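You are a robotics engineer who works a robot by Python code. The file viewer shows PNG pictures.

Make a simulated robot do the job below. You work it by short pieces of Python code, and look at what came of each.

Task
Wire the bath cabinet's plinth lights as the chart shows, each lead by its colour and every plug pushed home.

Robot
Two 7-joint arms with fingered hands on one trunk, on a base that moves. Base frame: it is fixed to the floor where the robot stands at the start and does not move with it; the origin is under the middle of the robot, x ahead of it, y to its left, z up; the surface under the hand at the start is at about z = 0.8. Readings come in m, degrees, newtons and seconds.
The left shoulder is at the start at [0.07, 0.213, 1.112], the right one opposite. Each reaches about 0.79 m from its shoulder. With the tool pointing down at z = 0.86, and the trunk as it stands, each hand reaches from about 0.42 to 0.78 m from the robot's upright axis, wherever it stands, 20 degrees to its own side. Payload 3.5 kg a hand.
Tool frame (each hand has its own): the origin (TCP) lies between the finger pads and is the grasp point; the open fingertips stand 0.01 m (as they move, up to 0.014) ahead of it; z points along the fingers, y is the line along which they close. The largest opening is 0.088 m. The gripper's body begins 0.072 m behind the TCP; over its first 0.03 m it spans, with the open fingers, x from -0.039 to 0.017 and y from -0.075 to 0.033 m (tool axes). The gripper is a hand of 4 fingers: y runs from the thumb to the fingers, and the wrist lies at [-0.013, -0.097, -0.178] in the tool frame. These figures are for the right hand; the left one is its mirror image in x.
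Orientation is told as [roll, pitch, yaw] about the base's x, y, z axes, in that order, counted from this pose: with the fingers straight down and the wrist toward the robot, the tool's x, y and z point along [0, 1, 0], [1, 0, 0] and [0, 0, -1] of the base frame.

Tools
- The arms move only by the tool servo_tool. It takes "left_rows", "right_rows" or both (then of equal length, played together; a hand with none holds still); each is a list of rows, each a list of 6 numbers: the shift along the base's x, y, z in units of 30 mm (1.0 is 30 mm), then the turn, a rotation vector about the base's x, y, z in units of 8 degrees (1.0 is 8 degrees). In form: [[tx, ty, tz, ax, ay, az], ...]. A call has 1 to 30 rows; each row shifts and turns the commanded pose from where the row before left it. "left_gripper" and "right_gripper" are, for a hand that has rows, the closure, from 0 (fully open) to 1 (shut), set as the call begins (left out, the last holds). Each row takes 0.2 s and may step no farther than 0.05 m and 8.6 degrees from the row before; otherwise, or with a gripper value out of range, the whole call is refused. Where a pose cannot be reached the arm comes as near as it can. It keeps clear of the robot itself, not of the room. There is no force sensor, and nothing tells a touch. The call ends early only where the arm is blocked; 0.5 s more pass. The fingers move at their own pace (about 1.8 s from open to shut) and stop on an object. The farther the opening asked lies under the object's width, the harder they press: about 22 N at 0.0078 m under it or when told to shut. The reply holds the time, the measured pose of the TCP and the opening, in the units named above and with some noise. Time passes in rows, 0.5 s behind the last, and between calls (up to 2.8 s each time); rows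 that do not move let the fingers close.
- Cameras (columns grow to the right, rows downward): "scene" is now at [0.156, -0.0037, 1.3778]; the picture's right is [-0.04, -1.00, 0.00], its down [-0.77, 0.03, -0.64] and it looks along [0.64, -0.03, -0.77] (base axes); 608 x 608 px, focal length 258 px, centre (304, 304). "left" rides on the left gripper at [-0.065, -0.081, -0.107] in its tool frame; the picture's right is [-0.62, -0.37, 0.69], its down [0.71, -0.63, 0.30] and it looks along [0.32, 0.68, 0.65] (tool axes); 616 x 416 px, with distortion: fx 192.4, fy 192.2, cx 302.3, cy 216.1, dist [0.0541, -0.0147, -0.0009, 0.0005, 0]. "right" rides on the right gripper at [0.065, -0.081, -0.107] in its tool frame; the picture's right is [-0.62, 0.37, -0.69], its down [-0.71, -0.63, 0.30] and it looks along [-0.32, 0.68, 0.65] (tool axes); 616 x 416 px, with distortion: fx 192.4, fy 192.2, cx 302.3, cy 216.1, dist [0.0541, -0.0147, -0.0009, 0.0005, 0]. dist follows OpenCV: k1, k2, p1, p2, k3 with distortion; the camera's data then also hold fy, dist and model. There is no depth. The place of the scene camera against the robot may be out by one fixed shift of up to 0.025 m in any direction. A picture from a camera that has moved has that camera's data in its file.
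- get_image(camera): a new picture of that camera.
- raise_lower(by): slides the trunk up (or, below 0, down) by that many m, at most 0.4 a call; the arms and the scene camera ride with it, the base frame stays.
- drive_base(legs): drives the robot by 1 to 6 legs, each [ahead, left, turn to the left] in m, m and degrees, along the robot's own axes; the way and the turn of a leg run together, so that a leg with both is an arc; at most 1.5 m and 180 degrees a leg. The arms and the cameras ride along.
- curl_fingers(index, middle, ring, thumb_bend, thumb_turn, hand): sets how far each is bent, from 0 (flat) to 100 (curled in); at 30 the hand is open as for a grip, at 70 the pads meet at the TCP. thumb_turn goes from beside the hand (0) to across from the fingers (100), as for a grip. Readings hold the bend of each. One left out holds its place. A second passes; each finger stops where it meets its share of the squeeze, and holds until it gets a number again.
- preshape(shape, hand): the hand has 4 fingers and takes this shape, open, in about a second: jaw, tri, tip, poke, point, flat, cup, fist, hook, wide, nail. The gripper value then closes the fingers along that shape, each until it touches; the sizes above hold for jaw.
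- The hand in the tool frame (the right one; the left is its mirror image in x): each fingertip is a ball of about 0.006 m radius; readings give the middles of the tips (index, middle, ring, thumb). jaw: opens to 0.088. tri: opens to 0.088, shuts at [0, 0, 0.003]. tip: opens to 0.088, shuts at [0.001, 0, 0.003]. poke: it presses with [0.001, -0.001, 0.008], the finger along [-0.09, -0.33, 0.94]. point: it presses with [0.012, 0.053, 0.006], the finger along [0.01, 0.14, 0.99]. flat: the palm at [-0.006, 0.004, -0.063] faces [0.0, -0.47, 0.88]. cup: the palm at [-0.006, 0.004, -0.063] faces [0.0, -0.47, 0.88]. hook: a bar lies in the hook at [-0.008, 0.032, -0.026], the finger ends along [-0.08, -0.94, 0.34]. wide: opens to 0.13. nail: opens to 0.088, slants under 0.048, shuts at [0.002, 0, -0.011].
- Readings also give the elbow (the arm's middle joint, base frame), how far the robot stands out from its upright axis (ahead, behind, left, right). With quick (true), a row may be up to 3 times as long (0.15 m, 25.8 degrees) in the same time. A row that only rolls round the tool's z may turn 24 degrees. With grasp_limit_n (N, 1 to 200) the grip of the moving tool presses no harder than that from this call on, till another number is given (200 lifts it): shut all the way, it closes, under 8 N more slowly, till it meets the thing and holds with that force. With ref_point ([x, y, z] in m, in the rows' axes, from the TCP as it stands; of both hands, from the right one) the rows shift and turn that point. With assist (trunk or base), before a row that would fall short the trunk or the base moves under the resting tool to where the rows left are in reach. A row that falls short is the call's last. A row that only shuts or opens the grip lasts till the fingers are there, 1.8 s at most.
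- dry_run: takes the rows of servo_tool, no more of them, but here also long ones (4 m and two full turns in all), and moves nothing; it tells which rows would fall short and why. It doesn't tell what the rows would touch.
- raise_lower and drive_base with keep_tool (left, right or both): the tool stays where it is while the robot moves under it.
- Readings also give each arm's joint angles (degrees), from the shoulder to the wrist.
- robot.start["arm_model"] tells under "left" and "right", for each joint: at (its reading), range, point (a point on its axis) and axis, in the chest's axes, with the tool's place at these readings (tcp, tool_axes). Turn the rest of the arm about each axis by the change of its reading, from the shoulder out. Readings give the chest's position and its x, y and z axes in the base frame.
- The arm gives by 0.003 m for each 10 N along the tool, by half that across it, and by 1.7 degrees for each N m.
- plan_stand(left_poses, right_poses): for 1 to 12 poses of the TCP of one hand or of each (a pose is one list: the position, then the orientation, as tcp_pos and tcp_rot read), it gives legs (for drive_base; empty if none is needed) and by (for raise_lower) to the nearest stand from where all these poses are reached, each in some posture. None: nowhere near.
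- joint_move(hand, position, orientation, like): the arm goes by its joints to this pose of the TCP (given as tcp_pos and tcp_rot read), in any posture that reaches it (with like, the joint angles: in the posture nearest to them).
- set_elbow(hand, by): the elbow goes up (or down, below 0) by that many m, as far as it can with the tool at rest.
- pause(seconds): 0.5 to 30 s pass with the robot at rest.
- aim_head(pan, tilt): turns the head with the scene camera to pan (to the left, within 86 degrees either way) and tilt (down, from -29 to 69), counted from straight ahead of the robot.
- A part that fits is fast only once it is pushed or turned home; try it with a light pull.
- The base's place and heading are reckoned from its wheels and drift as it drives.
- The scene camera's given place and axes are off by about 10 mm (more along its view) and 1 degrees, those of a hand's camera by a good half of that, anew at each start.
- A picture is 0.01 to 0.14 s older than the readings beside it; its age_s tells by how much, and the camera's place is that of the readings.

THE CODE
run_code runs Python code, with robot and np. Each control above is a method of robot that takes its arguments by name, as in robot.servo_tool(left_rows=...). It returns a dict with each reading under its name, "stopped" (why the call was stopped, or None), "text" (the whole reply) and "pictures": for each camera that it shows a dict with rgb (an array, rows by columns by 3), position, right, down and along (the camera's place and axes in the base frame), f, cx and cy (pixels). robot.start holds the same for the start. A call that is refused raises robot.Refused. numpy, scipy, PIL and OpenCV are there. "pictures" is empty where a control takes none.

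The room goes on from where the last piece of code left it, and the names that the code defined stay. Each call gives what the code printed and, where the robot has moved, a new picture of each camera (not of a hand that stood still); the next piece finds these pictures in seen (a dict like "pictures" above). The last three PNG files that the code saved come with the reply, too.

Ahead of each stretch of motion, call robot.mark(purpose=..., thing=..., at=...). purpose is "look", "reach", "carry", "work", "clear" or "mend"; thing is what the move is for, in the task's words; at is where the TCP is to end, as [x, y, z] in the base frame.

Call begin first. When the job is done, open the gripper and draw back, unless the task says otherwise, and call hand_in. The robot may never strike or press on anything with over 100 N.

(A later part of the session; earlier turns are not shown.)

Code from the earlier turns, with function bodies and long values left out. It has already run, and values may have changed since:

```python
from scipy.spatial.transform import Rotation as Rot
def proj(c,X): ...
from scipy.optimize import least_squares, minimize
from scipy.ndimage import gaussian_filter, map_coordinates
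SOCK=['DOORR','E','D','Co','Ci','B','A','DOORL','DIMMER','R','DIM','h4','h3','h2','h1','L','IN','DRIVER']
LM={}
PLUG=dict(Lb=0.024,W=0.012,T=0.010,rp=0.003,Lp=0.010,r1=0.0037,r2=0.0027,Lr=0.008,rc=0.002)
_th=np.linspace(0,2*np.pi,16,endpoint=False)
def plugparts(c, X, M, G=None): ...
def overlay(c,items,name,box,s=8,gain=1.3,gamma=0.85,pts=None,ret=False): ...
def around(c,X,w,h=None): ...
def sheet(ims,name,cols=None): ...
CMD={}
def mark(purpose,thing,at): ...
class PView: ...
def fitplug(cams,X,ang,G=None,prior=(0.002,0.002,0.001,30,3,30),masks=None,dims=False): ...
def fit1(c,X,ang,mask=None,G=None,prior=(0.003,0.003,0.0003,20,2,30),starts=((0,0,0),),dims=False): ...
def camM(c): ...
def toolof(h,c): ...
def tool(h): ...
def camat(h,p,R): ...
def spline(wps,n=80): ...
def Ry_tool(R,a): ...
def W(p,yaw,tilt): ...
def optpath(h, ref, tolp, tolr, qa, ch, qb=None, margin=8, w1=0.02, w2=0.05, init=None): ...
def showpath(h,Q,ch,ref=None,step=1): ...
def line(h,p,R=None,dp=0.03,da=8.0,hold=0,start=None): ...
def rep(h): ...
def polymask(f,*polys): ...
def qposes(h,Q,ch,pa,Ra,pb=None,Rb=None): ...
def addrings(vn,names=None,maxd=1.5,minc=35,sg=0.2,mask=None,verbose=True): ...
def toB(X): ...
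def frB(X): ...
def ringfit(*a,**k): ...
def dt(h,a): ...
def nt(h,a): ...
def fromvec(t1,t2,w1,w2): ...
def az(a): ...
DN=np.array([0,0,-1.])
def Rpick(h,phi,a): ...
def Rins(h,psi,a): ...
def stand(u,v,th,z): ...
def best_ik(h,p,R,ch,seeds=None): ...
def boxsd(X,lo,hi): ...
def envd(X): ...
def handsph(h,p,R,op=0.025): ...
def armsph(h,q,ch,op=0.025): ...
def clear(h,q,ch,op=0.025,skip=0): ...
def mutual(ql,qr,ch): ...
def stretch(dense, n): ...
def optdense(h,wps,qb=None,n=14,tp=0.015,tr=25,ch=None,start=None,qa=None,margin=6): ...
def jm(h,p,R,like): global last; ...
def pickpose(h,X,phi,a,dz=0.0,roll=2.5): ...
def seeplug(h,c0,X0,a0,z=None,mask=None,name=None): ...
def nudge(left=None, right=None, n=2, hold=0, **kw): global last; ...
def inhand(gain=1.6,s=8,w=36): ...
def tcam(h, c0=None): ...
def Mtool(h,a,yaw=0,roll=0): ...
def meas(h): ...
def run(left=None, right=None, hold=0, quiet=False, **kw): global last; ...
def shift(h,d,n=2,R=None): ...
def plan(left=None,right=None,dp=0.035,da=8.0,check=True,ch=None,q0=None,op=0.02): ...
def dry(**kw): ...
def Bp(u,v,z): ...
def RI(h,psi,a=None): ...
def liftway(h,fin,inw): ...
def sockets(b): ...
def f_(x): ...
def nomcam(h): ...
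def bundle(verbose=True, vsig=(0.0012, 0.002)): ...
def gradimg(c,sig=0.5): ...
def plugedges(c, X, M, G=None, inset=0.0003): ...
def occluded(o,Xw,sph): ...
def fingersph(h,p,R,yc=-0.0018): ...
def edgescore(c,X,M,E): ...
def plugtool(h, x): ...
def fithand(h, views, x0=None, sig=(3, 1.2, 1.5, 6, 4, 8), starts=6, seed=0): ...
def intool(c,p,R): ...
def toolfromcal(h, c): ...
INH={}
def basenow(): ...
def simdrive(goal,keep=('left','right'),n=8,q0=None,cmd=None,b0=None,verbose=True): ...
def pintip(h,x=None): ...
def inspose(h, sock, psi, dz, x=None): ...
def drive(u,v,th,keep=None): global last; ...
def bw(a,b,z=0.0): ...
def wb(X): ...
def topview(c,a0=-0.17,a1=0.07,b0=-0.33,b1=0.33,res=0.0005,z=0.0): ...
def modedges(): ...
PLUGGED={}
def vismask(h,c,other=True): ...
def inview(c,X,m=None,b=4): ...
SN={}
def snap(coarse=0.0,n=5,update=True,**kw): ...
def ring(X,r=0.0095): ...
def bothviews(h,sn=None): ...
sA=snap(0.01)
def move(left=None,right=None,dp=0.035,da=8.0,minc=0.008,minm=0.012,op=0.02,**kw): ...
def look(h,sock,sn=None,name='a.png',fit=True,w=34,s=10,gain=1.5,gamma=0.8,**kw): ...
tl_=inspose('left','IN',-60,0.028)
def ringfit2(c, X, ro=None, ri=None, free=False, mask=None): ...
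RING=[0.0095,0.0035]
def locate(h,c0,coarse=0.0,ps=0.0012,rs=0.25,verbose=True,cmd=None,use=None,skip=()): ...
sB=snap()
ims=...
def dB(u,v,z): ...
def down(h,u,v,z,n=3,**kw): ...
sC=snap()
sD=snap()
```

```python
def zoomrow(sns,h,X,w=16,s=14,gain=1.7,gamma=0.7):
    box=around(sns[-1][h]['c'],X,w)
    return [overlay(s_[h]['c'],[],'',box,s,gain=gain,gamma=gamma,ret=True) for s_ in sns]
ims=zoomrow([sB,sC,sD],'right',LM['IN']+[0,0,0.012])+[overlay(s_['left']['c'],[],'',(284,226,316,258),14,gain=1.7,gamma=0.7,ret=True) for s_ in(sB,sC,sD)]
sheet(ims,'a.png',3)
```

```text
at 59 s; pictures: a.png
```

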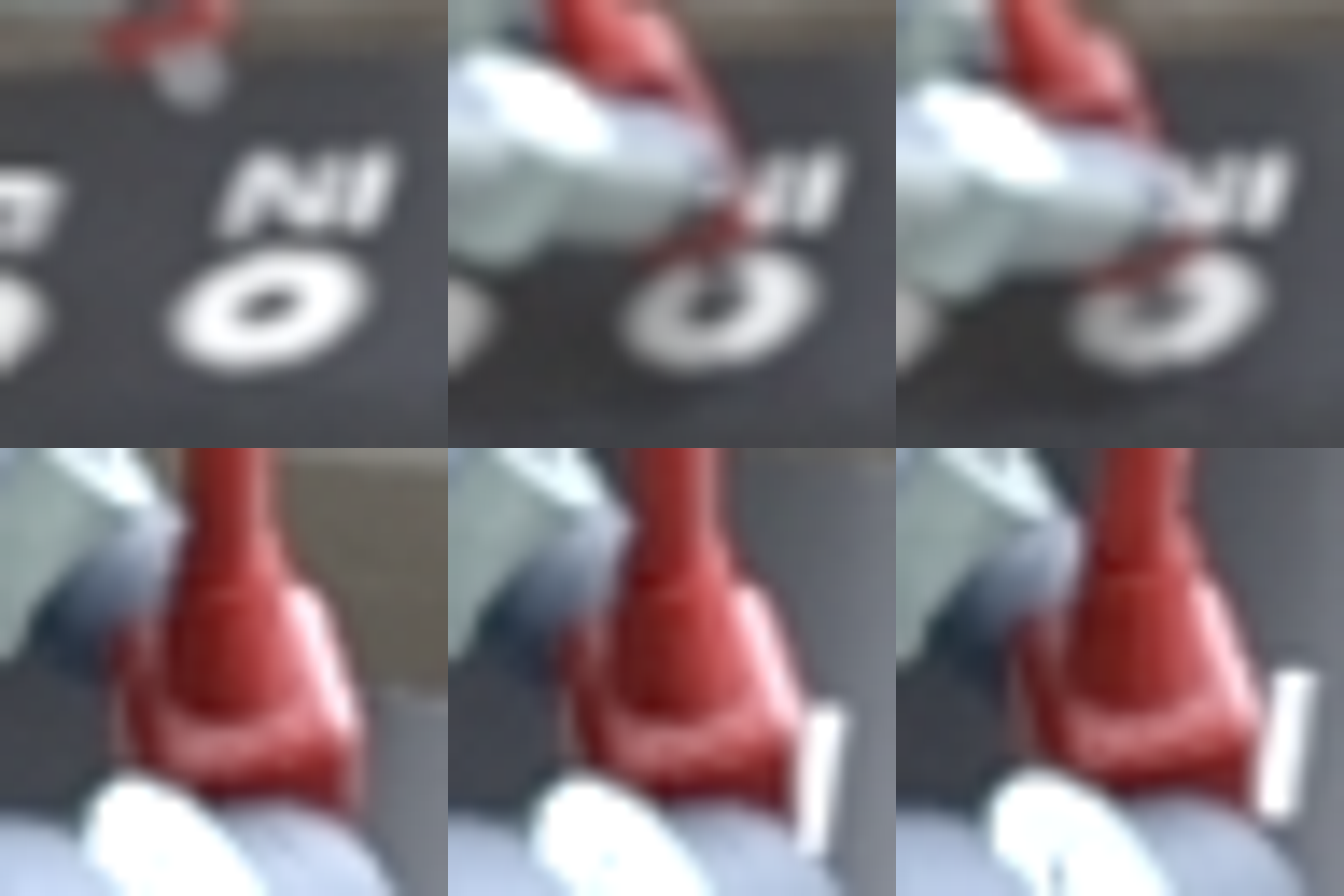

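```python
down('left',0.3,0,-3,n=2,left_gripper=1.0,grasp_limit_n=15)
sE=snap();xl=look('left','IN',fit=False,w=22,s=15,name='b.png')
ims=zoomrow([sC,sD,sE],'right',LM['IN']+[0,0,0.012])+[overlay(s_['left']['c'],[],'',(284,226,316,258),14,gain=1.7,gamma=0.7,ret=True) for s_ in(sC,sD,sE)]
sheet(ims,'b.png',3)
```

```text
left cmd [ 1.0547 -0.1842  0.8807] cam-cmd [ 1.7 -1.3 -0.6] read-cmd [-0.6 -1.8  0.6] rot [-0.1  0.1 -0.1] tips [[-2.0, 6.8, 3.3], [-0.4, -10.8, 2.0]] q [95, 28, 58, 49, 22, 12, 8]
right cmd [ 0.8725 -0.3001  0.9464] cam-cmd [ 1.9 -1.8 -0.1] read-cmd [ 1.3 -2.9  0.5] rot [ 0.  -0.3  0.1] tips [[1.4, 6.1, 4.3], [-1.1, -11.8, 1.8]] q [107, 6, 56, 66, 16, 3, 8]
t 59.6
left loc d [-0.2 -0.6  0.8] [-0.06  0.01  0.04] sd [0.13 0.21 0.41] rings B DRIVER rms 0.01
right loc d [-0.1  0.   0.2] [-0.    0.04  0.  ] sd [0.31 0.2  0.46] rings Co Ci B A DRIVER rms 0.02
prior [ 3.6 -1.   0.5 42.1  0.4  1.3] tip-socket (u,v,z) mm [-0.57  0.44 -3.58] lean deg [-0.1 -0. ]
fit [ 3.6 -1.   0.5 42.1  0.4  1.3] tip-socket (u,v,z) mm [-0.57  0.44 -3.58] lean deg [-0.1 -0. ]
at 60 s; pictures: scene, b.png
```

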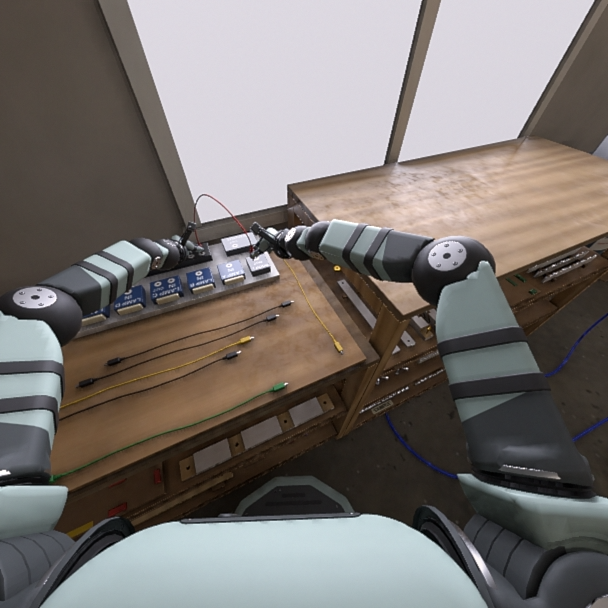

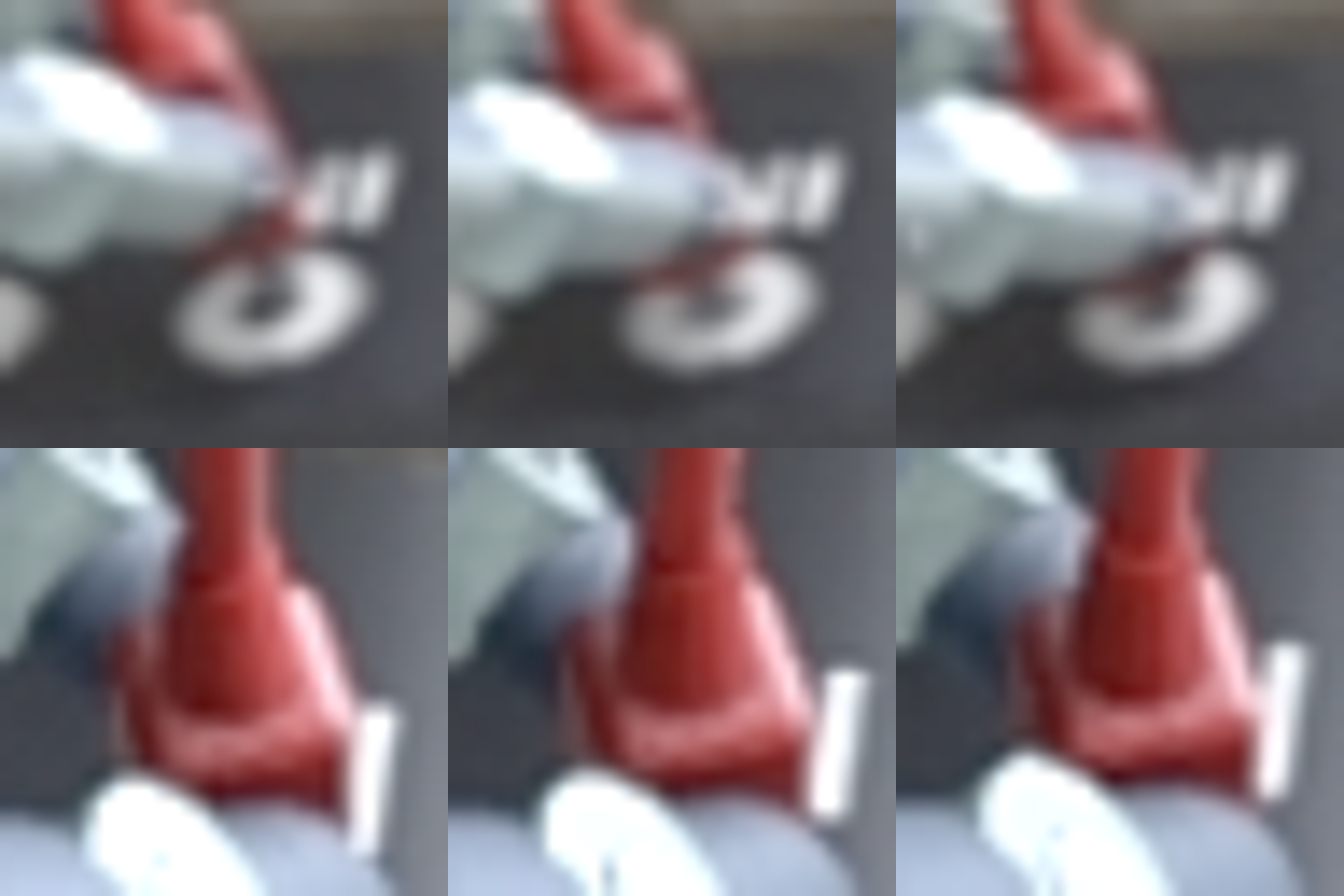

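```python
down('left',0.3,-0.3,-6.5,n=3)
sF=snap();xl=look('left','IN',fit=False,w=22,s=15,name='a.png')
ims=zoomrow([sE,sF],'right',LM['IN']+[0,0,0.012])+[overlay(s_['left']['c'],[],'',(284,226,316,258),14,gain=1.7,gamma=0.7,ret=True) for s_ in(sE,sF)]
sheet(ims,'b.png',4)
```

```text
left cmd [ 1.0547 -0.1852  0.875 ] cam-cmd [ 3.5 -2.4  3.3] read-cmd [ 0.6 -1.8  3.9] rot [-0.5 -0.4 -0.1] tips [[-1.7, 6.6, 2.2], [-0.7, -12.3, 2.0]] q [94, 27, 58, 48, 22, 12, 8]
right cmd [ 0.8724 -0.3001  0.9466] cam-cmd [ 1.3 -1.4 -0.1] read-cmd [ 1.5 -3.8 -0.6] rot [-0.  -0.2 -0. ] tips [[1.4, 6.1, 4.3], [-0.8, -11.4, 2.7]] q [106, 6, 56, 65, 16, 3, 8]
t 61.4
left loc d [0.5 0.5 0.2] [ 0.01  0.   -0.04] sd [0.17 0.51 1.18] rings B rms 0.01
right loc d [-0.1 -0.4 -0.1] [-0.02 -0.02 -0.02] sd [0.31 0.21 0.45] rings Co Ci B A DRIVER rms 0.01
prior [ 3.6 -1.   0.5 42.1  0.4  1.3] tip-socket (u,v,z) mm [ 0.12  0.73 -9.92] lean deg [-0.2 -0. ]
fit [ 3.6 -1.   0.5 42.1  0.4  1.3] tip-socket (u,v,z) mm [ 0.12  0.73 -9.92] lean deg [-0.2 -0. ]
at 61 s; pictures: scene, a.png, b.png
```

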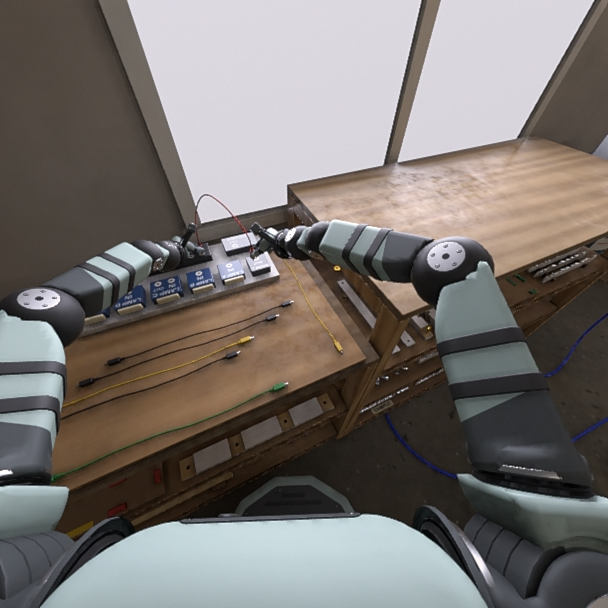

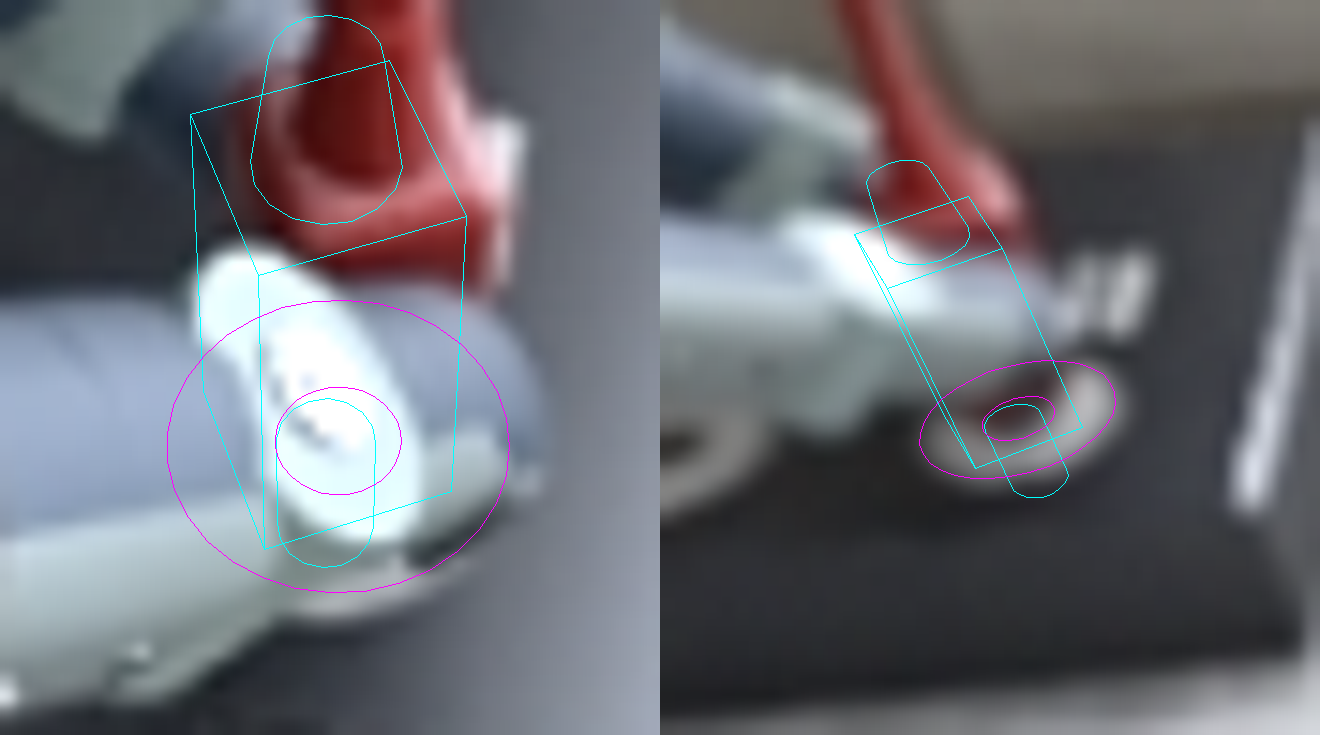

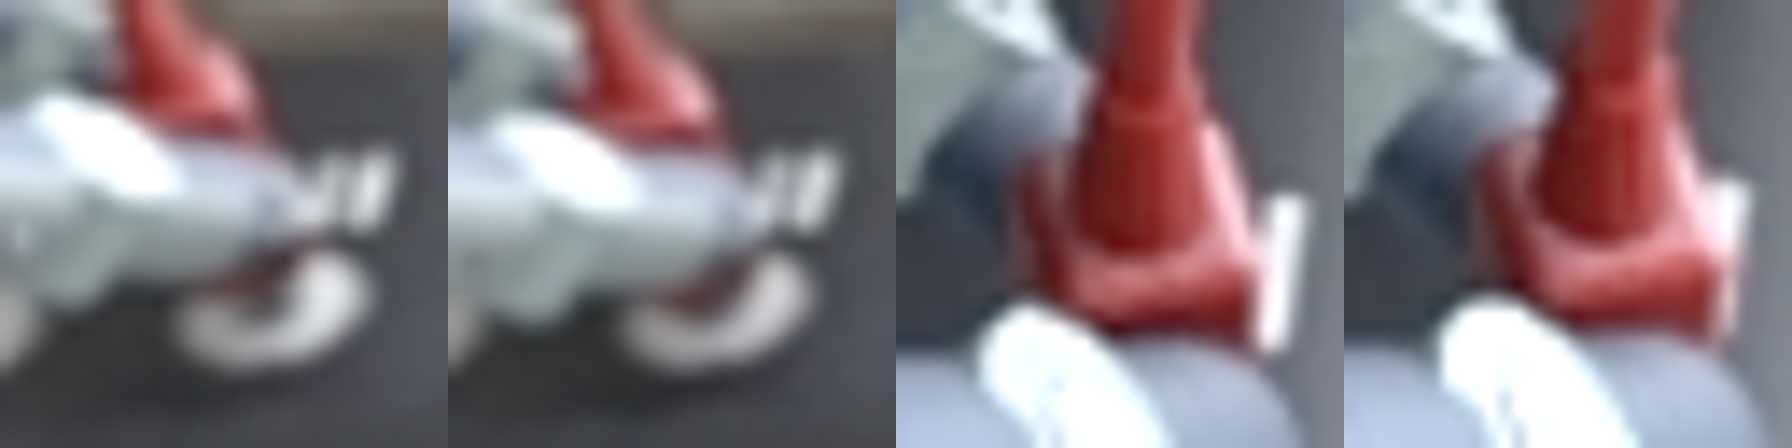

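```python
c=SN['left']['c'];m=vismask('left',c)
for n in('DRIVER','B','Ci'):
    o=ringfit2(c,LM[n],mask=m);print(n,o and {k:np.round(v,2).tolist() for k,v in o.items()})
CMD['left']=(sF['left']['p']+[0,0,0.0042],sF['left']['R']);sF=snap(ps=0.002)
for s_ in(sC,sD,sE,sF):
    x,sc=fithand('left',bothviews('left',s_),x0=[3.6,-1,0.8,44,0,6],sig=(2,1,1.2,5,3,5),starts=5)
    p,R=s_['left']['p'],s_['left']['R'];tip,d=pintip('left',x);print(x.round(1),round(sc),'tip',((wb(p+R@tip)-wb(LM['IN']))*1000).round(1),'lean',np.degrees(toB(R@d)[:2]).round(1),'tcp',((wb(p)-wb(LM['IN']))*1000).round(1))
INH_old=INH['left'].copy();INH['left']=x;look('left','IN',fit=False,w=22,s=15);
```

```text
DRIVER {'uv': [426.98, 277.0], 'sig': 4.8, 'ro': 0.01, 'ri': 0.0, 'k': [261.19, -124.68, 145.57, -43.69, 32.05], 'rms': 16.91, 'frac': 0.95, 'd': [2.09, 7.27]}
B {'uv': [223.11, 405.38], 'sig': 0.84, 'ro': 0.01, 'ri': 0.0, 'k': [54.54, 130.97, -170.76, 3.67, -2.46], 'rms': 7.54, 'frac': 0.67, 'd': [-0.0, -0.01]}
Ci None
left loc d [-0.2 -0.8 -0.4] [-0.02 -0.01  0.17] sd [0.13 0.2  0.4 ] rings B DRIVER rms 0.02
right loc d [-0. -0. -0.] [ 0.01 -0.01  0.  ] sd [0.31 0.2  0.47] rings Co Ci B A DRIVER rms 0.01
[ 4.2 -1.1  1.5 41.5 -5.7  9.5] -184 tip [-2.7 -2.2  2.1] lean [-5.7 -2.4] tcp [-1.   2.7 29.7]
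[ 3.1 -1.2  1.9 40.7 -1.7  7.9] -191 tip [-1.2 -0.2 -0.9] lean [-2.7  0.2] tcp [-1.1  3.9 25.7]
[ 4.  -2.3  0.6 42.8  3.9 -2.8] -187 tip [-0.1  0.2 -4. ] lean [3.2 1.2] tcp [-1.   3.3 23.5]
[ 4.  -2.3  0.7 39.4  1.8 -6.6] -187 tip [-1.1  0.4 -6.5] lean [-0.3  3. ] tcp [-0.5  2.8 20.9]
prior [ 4.  -2.3  0.7 39.4  1.8 -6.6] tip-socket (u,v,z) mm [-1.09  0.42 -6.54] lean deg [-0.3  3. ]
fit [ 4.  -2.3  0.7 39.4  1.8 -6.6] tip-socket (u,v,z) mm [-1.09  0.42 -6.54] lean deg [-0.3  3. ]
at 61 s; pictures: a.png
```

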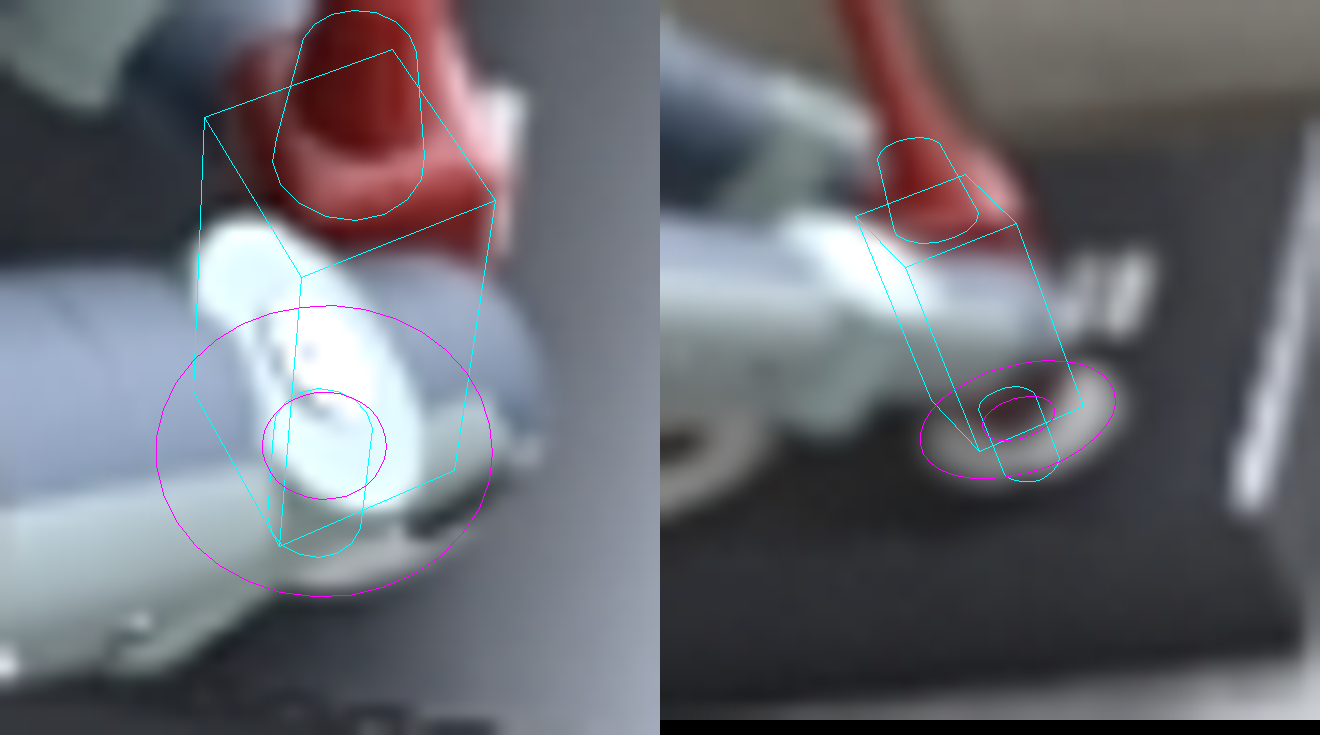

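```python
INH['left']=INH_old.copy()
down('left',-0.3,1.7,0,n=2,hold=1)
sG=snap(ps=0.002)
def tcpoff(h,sock,sn=None): return ((wb((sn or SN)[h]['p'])-wb(LM[sock]))*1000).round(1)
print(tcpoff('left','IN'))
def homeparts(c,sock,psi,dz=0.0,roll=0):
    X=LM[sock]+[0,0,PLUG['Lb']/2+dz];w=az(psi-6.4+roll);M=np.array([DN,w,np.cross(DN,w)]).T;return plugparts(c,X,M)
ims=[]
for h,w,s_ in(('right',18,12),('left',24,9)):
    for sn in(sF,sG):
        c=sn[h]['c'];ims.append(overlay(c,[],'',around(c,LM['IN']+[0,0,0.016],w),s_,gain=1.7,gamma=0.7,ret=True))
    ims.append(overlay(c,[homeparts(c,'IN',-60)],'',around(c,LM['IN']+[0,0,0.016],w),s_,gain=1.7,gamma=0.7,ret=True))
sheet(ims,'a.png',3)
```

```text
left cmd [ 1.0548 -0.1837  0.879 ] cam-cmd [ 1.6 -2.7 -0.4] read-cmd [ 1.  -3.3 -1.5] rot [-0.5 -0.4 -0.2] tips [[-1.7, 6.6, 2.2], [-0.7, -12.3, 2.0]] q [94, 27, 58, 48, 21, 12, 8]
right cmd [ 0.8723 -0.3005  0.9465] cam-cmd [ 1.3 -0.7 -0. ] read-cmd [ 1.3 -2.9 -0.9] rot [-0.  -0.1  0.2] tips [[1.4, 6.1, 4.3], [-0.8, -11.4, 2.7]] q [106, 6, 56, 65, 16, 3, 8]
t 62.1
left loc d [ 0.3 -1.1 -0.1] [-0.   -0.   -0.03] sd [0.13 0.2  0.41] rings B DRIVER rms 0.01
right loc d [-0.2  0.4 -0.3] [0.01 0.   0.02] sd [0.32 0.2  0.49] rings Co Ci B A DRIVER rms 0.02
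[-0.3  3.4 20.8]
at 62 s; pictures: scene, a.png
```

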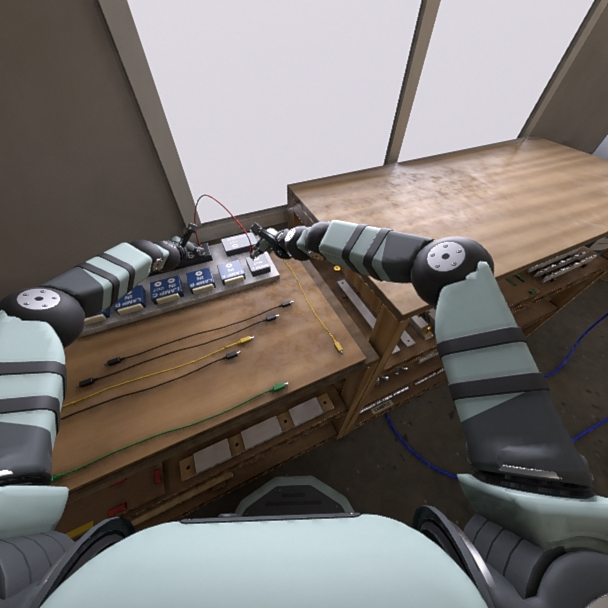

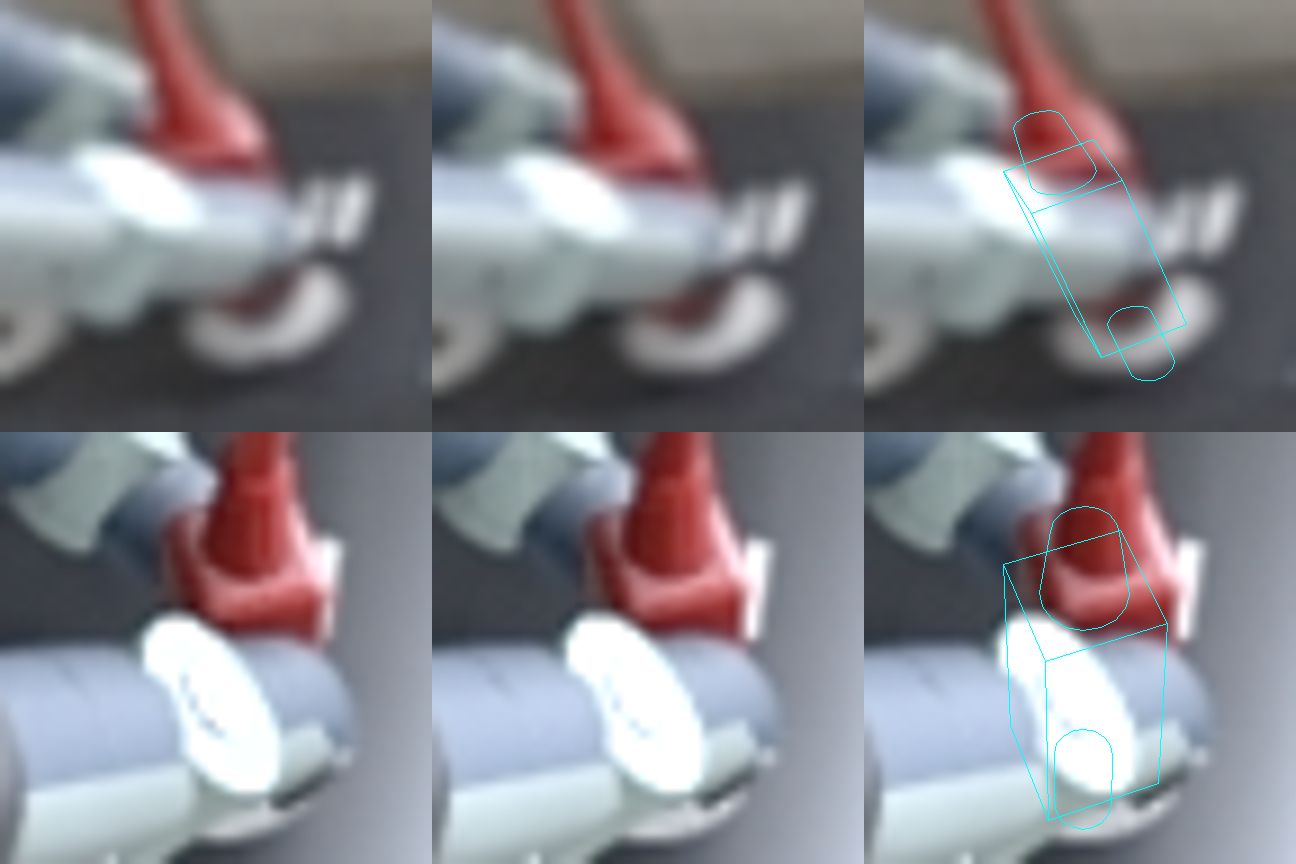

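```python
p,R=CMD['left']
run(left=[(p,R),(p+dB(-0.2,0.5,0),R),(p+dB(-0.4,1,-2),R),(p+dB(-0.4,1,-4),R)],hold=1,left_gripper=1.0,grasp_limit_n=22)
CMD['left']=(CMD['left'][0]+[0,0,0.002],R)
sH=snap(ps=0.003);print(tcpoff('left','IN'),last['left_width'])
ims=[]
for h,w,s_ in(('right',18,12),('left',24,9)):
    for sn in(sG,sH):
        c=sn[h]['c'];ims.append(overlay(c,[],'',around(c,LM['IN']+[0,0,0.016],w),s_,gain=1.7,gamma=0.7,ret=True))
    ims.append(overlay(c,[homeparts(c,'IN',-60)],'',around(c,LM['IN']+[0,0,0.016],w),s_,gain=1.7,gamma=0.7,ret=True))
sheet(ims,'a.png',3)
```

```text
left cmd [ 1.0548 -0.1837  0.8748] cam-cmd [ 1.9 -2.1  0.1] read-cmd [ 1.  -2.2  3.2] rot [-0.4 -0.3 -0.2] tips [[-2.2, 7.8, 3.3], [-1.9, -11.2, 1.9]] q [94, 28, 58, 48, 21, 12, 8]
right cmd [ 0.8721 -0.3     0.9462] cam-cmd [ 1.8 -1.6 -0.1] read-cmd [ 1.3 -3.6 -0.2] rot [-0.  -0.1 -0.1] tips [[2.5, 7.7, 4.2], [-0.2, -11.1, 1.2]] q [106, 6, 56, 65, 16, 3, 8]
t 63.0
left loc d [-0.1 -0.4 -0.8] [ 0.   -0.    0.02] sd [0.11 0.19 0.41] rings B DRIVER rms 0.0
right loc d [ 0.2 -0.3 -0.1] [ 0.   -0.   -0.02] sd [0.33 0.21 0.5 ] rings Co Ci B A DRIVER rms 0.01
[-0.8  4.  18. ] 0.0041
at 63 s; pictures: scene, left, a.png
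```

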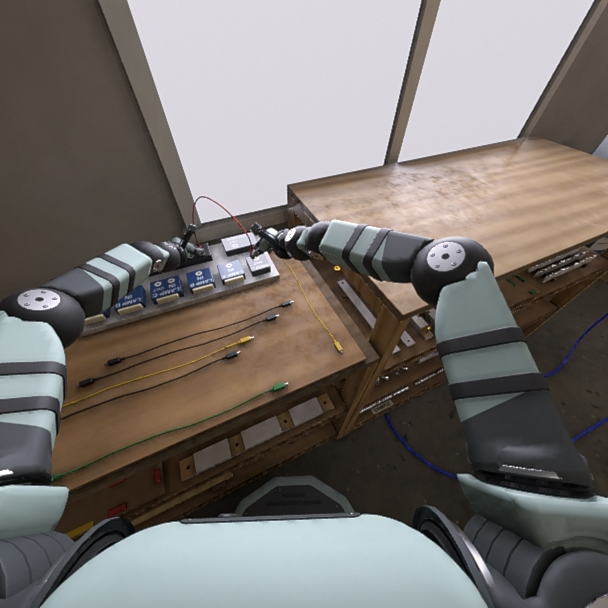

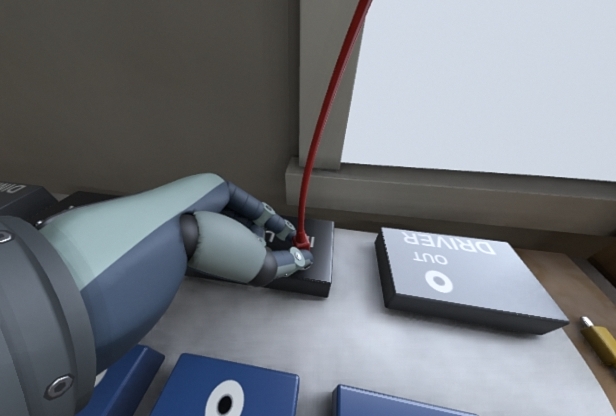

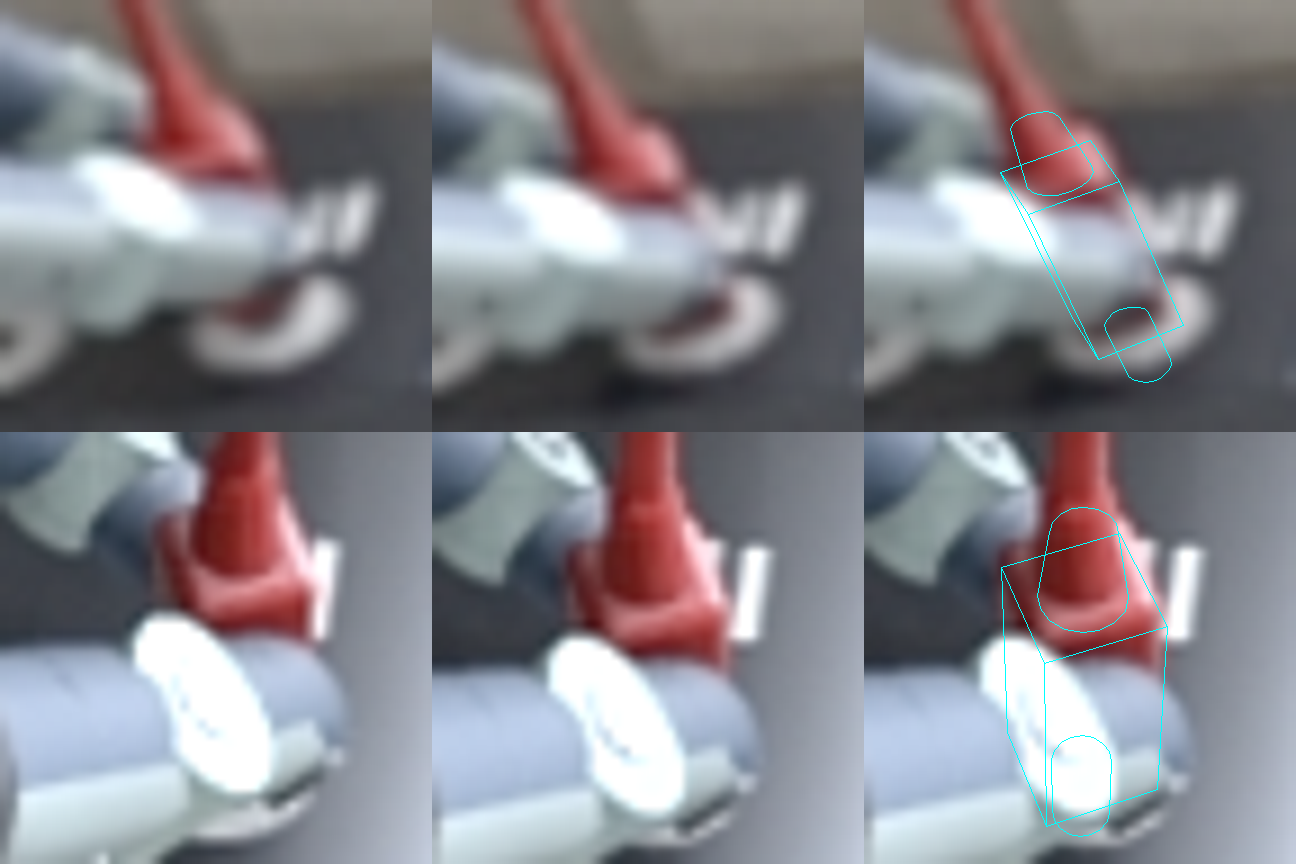

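```python
down('left',0,0,-2.5,n=2,hold=1)
CMD['left']=(CMD['left'][0]+[0,0,0.0012],CMD['left'][1])
sI=snap(ps=0.003);print(tcpoff('left','IN'),last['left_width'])
def cmp(sns,h,sock,psi,name='a.png'):
    ims=[];o='left' if h=='right' else 'right'
    for hh,w,s_ in((o,18,12),(h,24,9)):
        for sn in sns:
            c=sn[hh]['c'];ims.append(overlay(c,[],'',around(c,LM[sock]+[0,0,0.016],w),s_,gain=1.7,gamma=0.7,ret=True))
        ims.append(overlay(c,[homeparts(c,sock,psi)],'',around(c,LM[sock]+[0,0,0.016],w),s_,gain=1.7,gamma=0.7,ret=True))
    sheet(ims,name,len(sns)+1)
cmp([sH,sI],'left','IN',-60)
```

```text
left cmd [ 1.0547 -0.1841  0.8735] cam-cmd [ 1.4 -1.7  0.7] read-cmd [ 0.6 -1.9  0.5] rot [-0.4 -0.3 -0.2] tips [[-2.2, 7.8, 3.3], [0.0, -10.4, 2.2]] q [94, 27, 58, 48, 21, 12, 8]
right cmd [ 0.8723 -0.3003  0.9461] cam-cmd [ 1.1 -1.3  0.6] read-cmd [ 1.2 -3.5 -0.2] rot [-0.  -0.1 -0. ] tips [[2.5, 7.7, 4.2], [-0.2, -11.1, 1.2]] q [106, 6, 56, 65, 16, 3, 8]
t 63.9
left loc d [ 0.1 -0.1  0.1] [ 0.    0.   -0.01] sd [0.11 0.18 0.41] rings B DRIVER rms 0.0
right loc d [-0.3 -0.1  0.4] [ 0. -0. -0.] sd [0.32 0.21 0.49] rings Co Ci B A DRIVER rms 0.01
[-0.7  4.  16.8] 0.004
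at 64 s; pictures: scene, a.png
```

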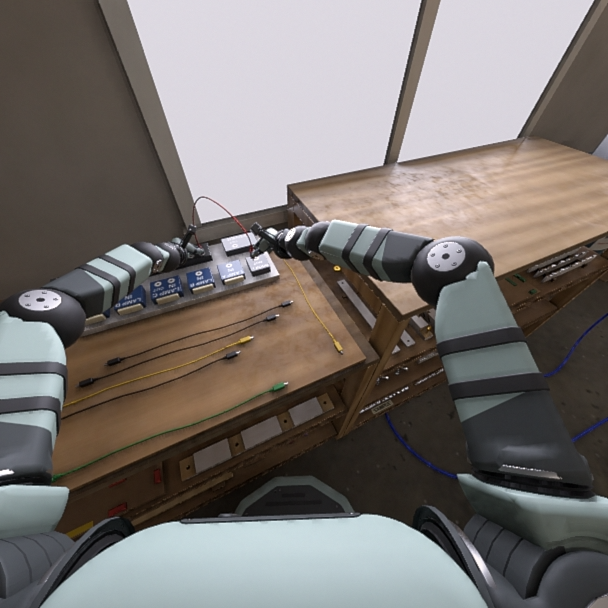

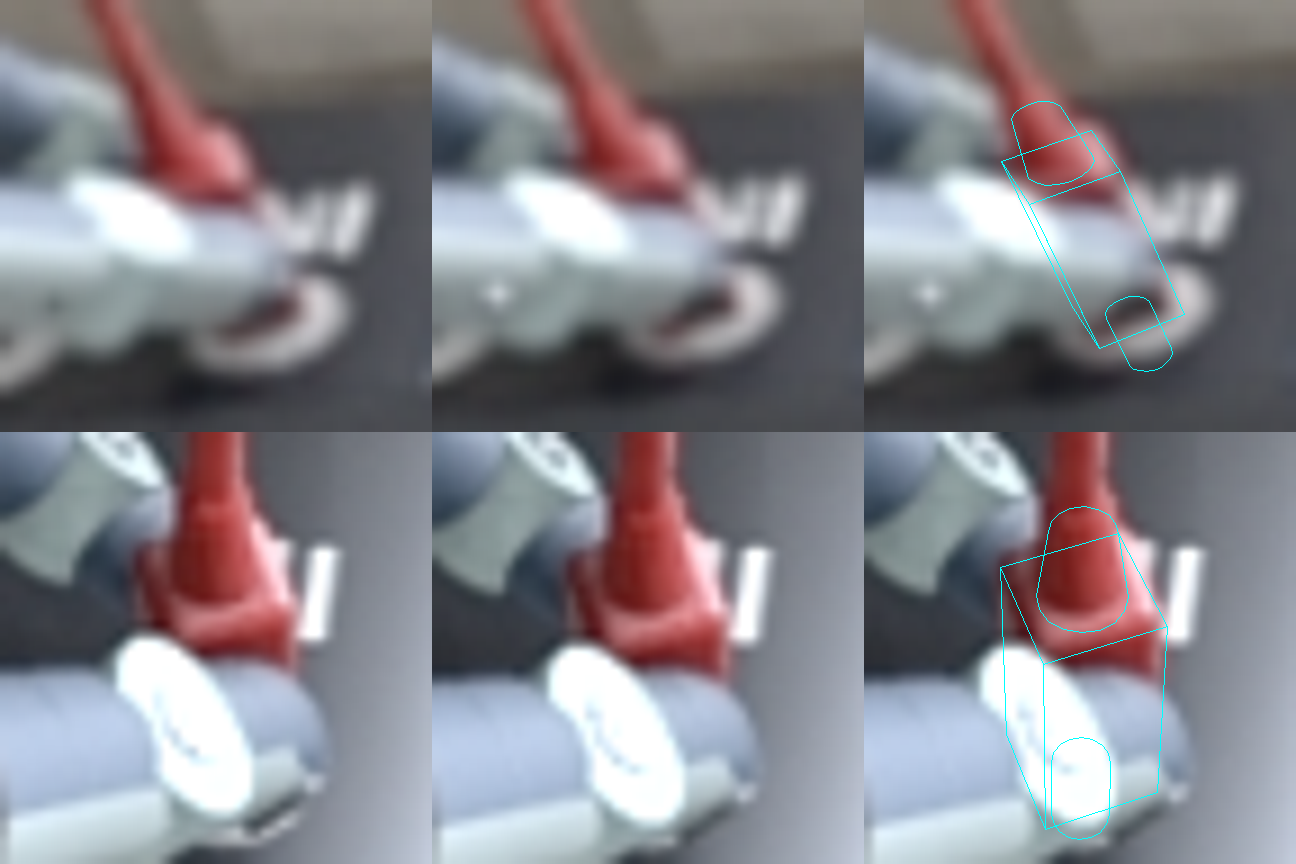

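```python
down('left',0.3,0,12.0,n=3,hold=1,left_gripper=1.0,grasp_limit_n=12)
CMD['left']=(CMD['left'][0]+[0,0,-0.0075],CMD['left'][1])
sJ=snap(ps=0.003);print(tcpoff('left','IN'),last['left_width'])
cmp([sI,sJ],'left','IN',-60)
```

```text
left cmd [ 1.0551 -0.1842  0.8868] cam-cmd [ 2.1 -1.2 -8.9] read-cmd [ 0.2 -1.7 -9.8] rot [ 0.   0.2 -0.3] tips [[-4.0, 6.9, 4.3], [2.2, -11.1, 2.3]] q [95, 28, 58, 49, 22, 12, 8]
right cmd [ 0.872  -0.3004  0.9465] cam-cmd [ 2.8 -2.  -0.1] read-cmd [ 1.4 -2.7 -1.5] rot [-0.  -0.1  0.2] tips [[0.4, 7.4, 5.2], [-0.2, -11.8, 2.4]] q [107, 6, 56, 66, 16, 3, 8]
t 65.9
left loc d [ 0.   0.1 -1. ] [ 0.03  0.01 -0.12] sd [0.12 0.19 0.42] rings B DRIVER rms 0.01
right loc d [ 0.6 -0.  -0.3] [0.   0.06 0.02] sd [0.33 0.21 0.5 ] rings Co Ci B A DRIVER rms 0.01
[-0.4  4.1 20.3] 0.0029
at 66 s; pictures: scene, left, a.png
```

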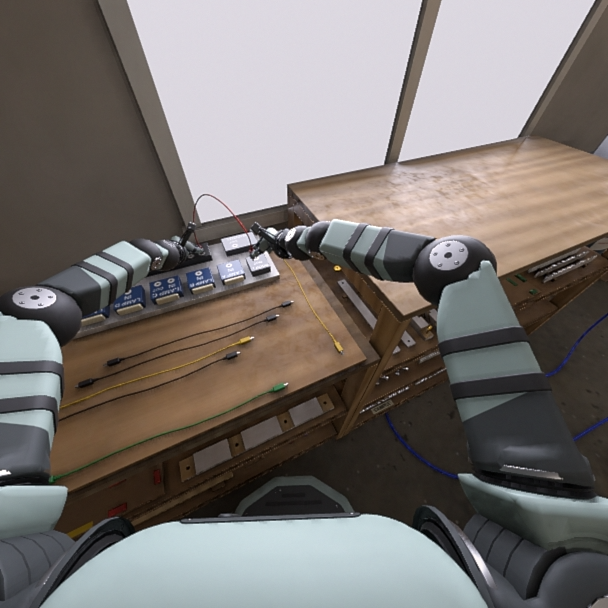

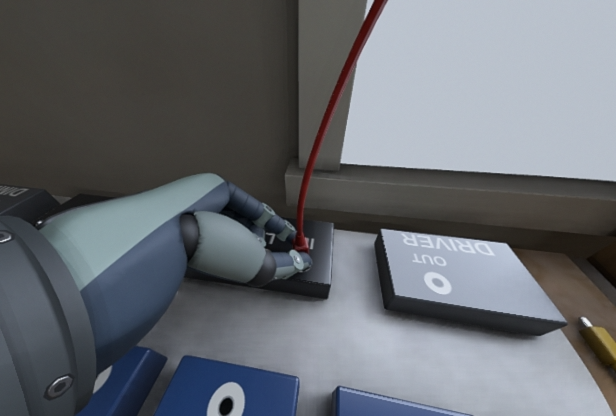

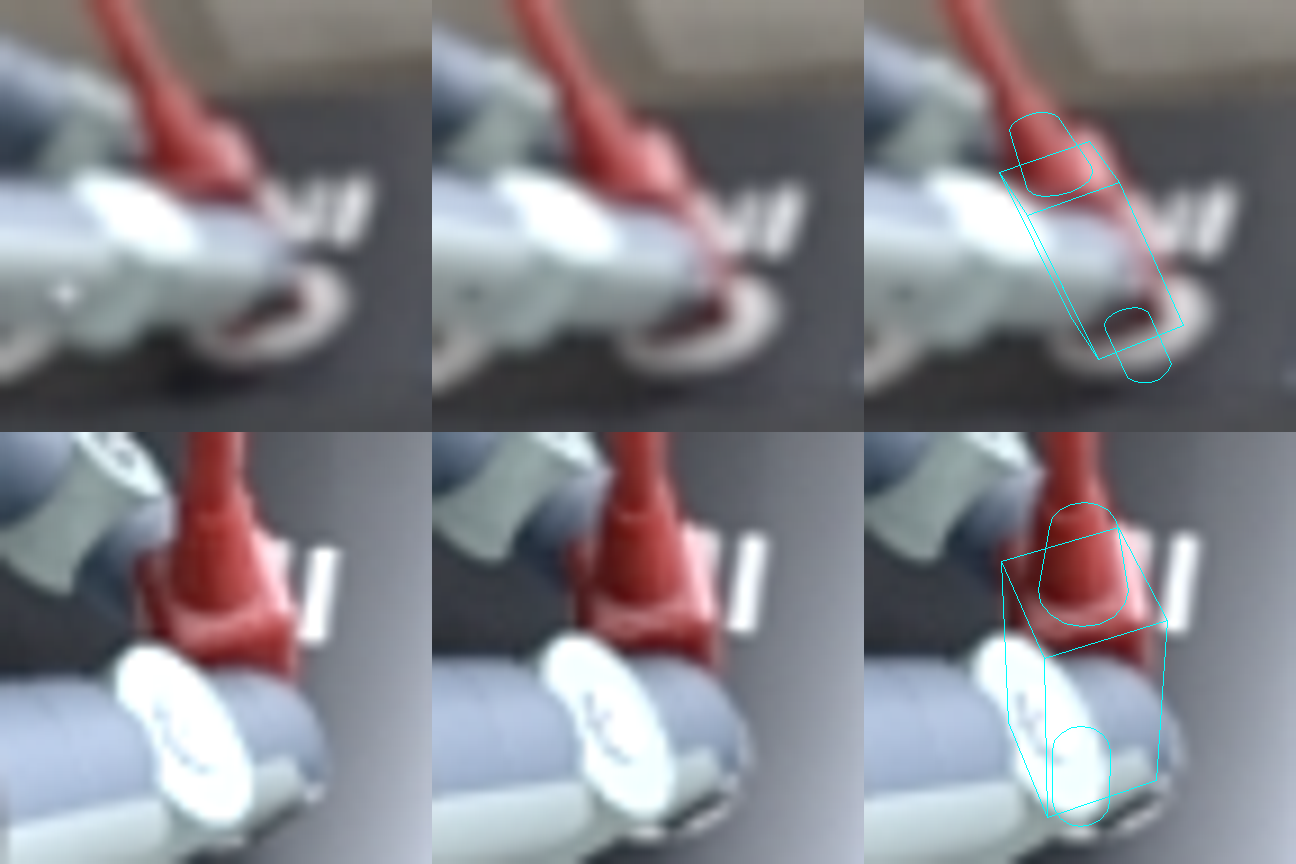

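```python
down('left',0,0,3.5,n=2,hold=0)
CMD['left']=(CMD['left'][0]+[0,0,-0.002],CMD['left'][1])
sK=snap(ps=0.003);print(tcpoff('left','IN'),last['left_width'])
cmp([sJ,sK],'left','IN',-60)
```

```text
left cmd [ 1.0551 -0.1841  0.8818] cam-cmd [ 3.2 -3.7 -3.7] read-cmd [ 0.1 -3.3 -3. ] rot [ 0.1  0.2 -0.1] tips [[-1.2, 6.3, 4.0], [2.2, -11.1, 2.3]] q [95, 28, 58, 49, 22, 12, 9]
right cmd [ 0.8727 -0.3004  0.9462] cam-cmd [-0.3 -2.   0.4] read-cmd [ 1.2 -2.1  0.8] rot [-0.  -0.2  0.1] tips [[0.4, 7.4, 5.2], [0.6, -12.1, 3.5]] q [107, 6, 56, 67, 16, 3, 8]
t 67.6
left loc d [ 0.1 -0.7 -0.9] [ 0.01 -0.   -0.03] sd [0.12 0.2  0.41] rings B DRIVER rms 0.0
right loc d [-0.6 -0.1  0.3] [0.   0.01 0.01] sd [0.32 0.2  0.49] rings Co Ci B A DRIVER rms 0.01
[-0.2  3.5 20.9] 0.0036
at 68 s; pictures: scene, a.png
```

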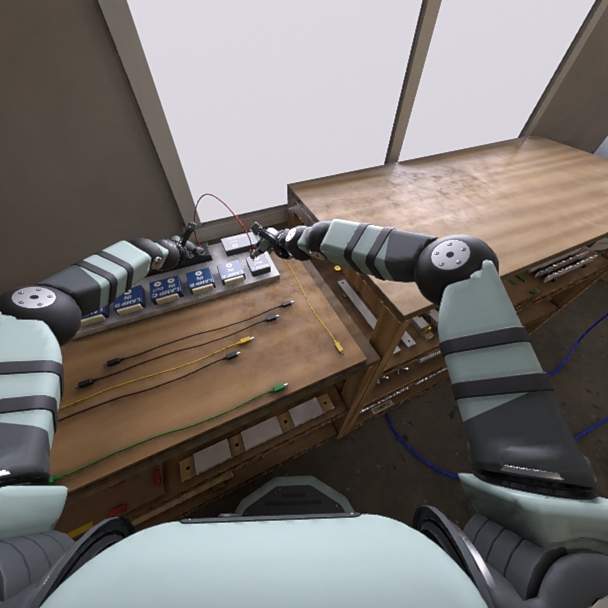

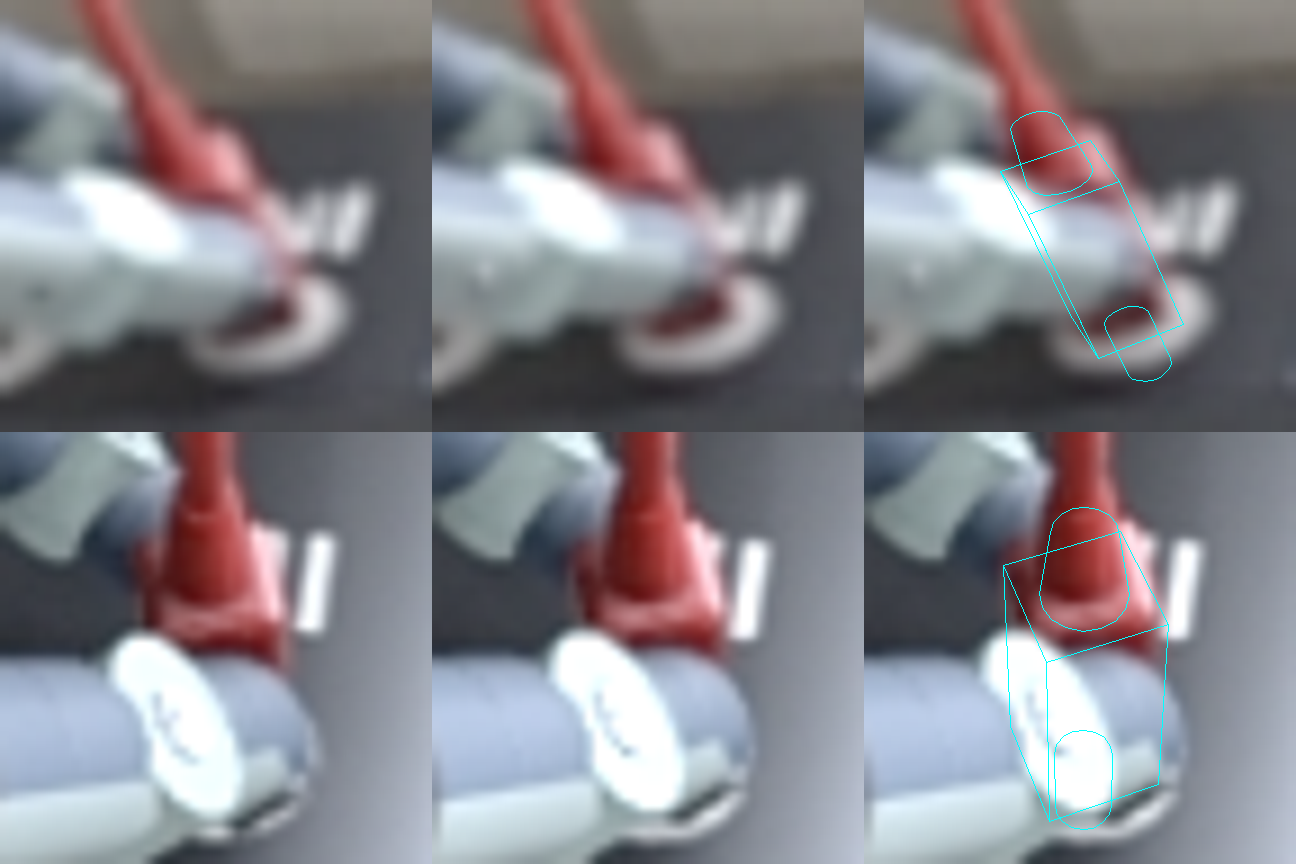

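```python
down('left',0,0,-7,n=2,quiet=True)
CMD['left']=(sK['left']['p']+[0,0,-0.0035],CMD['left'][1])
def release(h,psi,back=0.035,up=0.022,relax=0.003,g=0.72):
    p,R=CMD[h];p1=p+[0,0,relax];d=-az(psi-6.4)
    run(**{h:[(p,R),(p1,R),(p1,R),(p1+d*back*0.25+[0,0,up*0.25],R),(p1+d*back*0.65+[0,0,up*0.65],R),(p1+d*back+[0,0,up],R)],h+'_gripper':g})
mark('clear','red lead',CMD['left'][0]-az(-66)*0.035+[0,0,0.025])
release('left',-60);PLUGGED['IN']='red'
sL=snap(ps=0.002);cmp([sL],'left','IN',-60)
```

```text
t 69.3
left cmd [ 1.0412 -0.1527  0.9004] cam-cmd [ 0.1  2.  -0.9] read-cmd [-1.4  1.  -1.6] rot [ 0.1  0.  -0.1] tips [[-0.2, 19.0, 2.6], [-0.3, -20.3, 3.2]] q [101, 37, 57, 63, 24, 16, 8]
right cmd [ 0.8721 -0.3005  0.9465] cam-cmd [ 1.8 -2.9 -0.3] read-cmd [ 1.9 -2.5 -0.9] rot [-0.2 -0.3  0.1] tips [[0.4, 7.4, 5.2], [-1.4, -12.2, 1.9]] q [107, 6, 56, 66, 16, 3, 8]
t 71.2
left loc d [-1.3  2.6 -1.8] [ 0.01 -0.04  0.05] sd [0.15 0.12 0.23] rings Ci B A DRIVER rms 0.03
right loc d [ 0.8  0.6 -0.1] [-0.02 -0.01 -0.02] sd [0.66 0.24 0.76] rings Co Ci B A rms 0.02
at 71 s; pictures: scene, left, a.png
```

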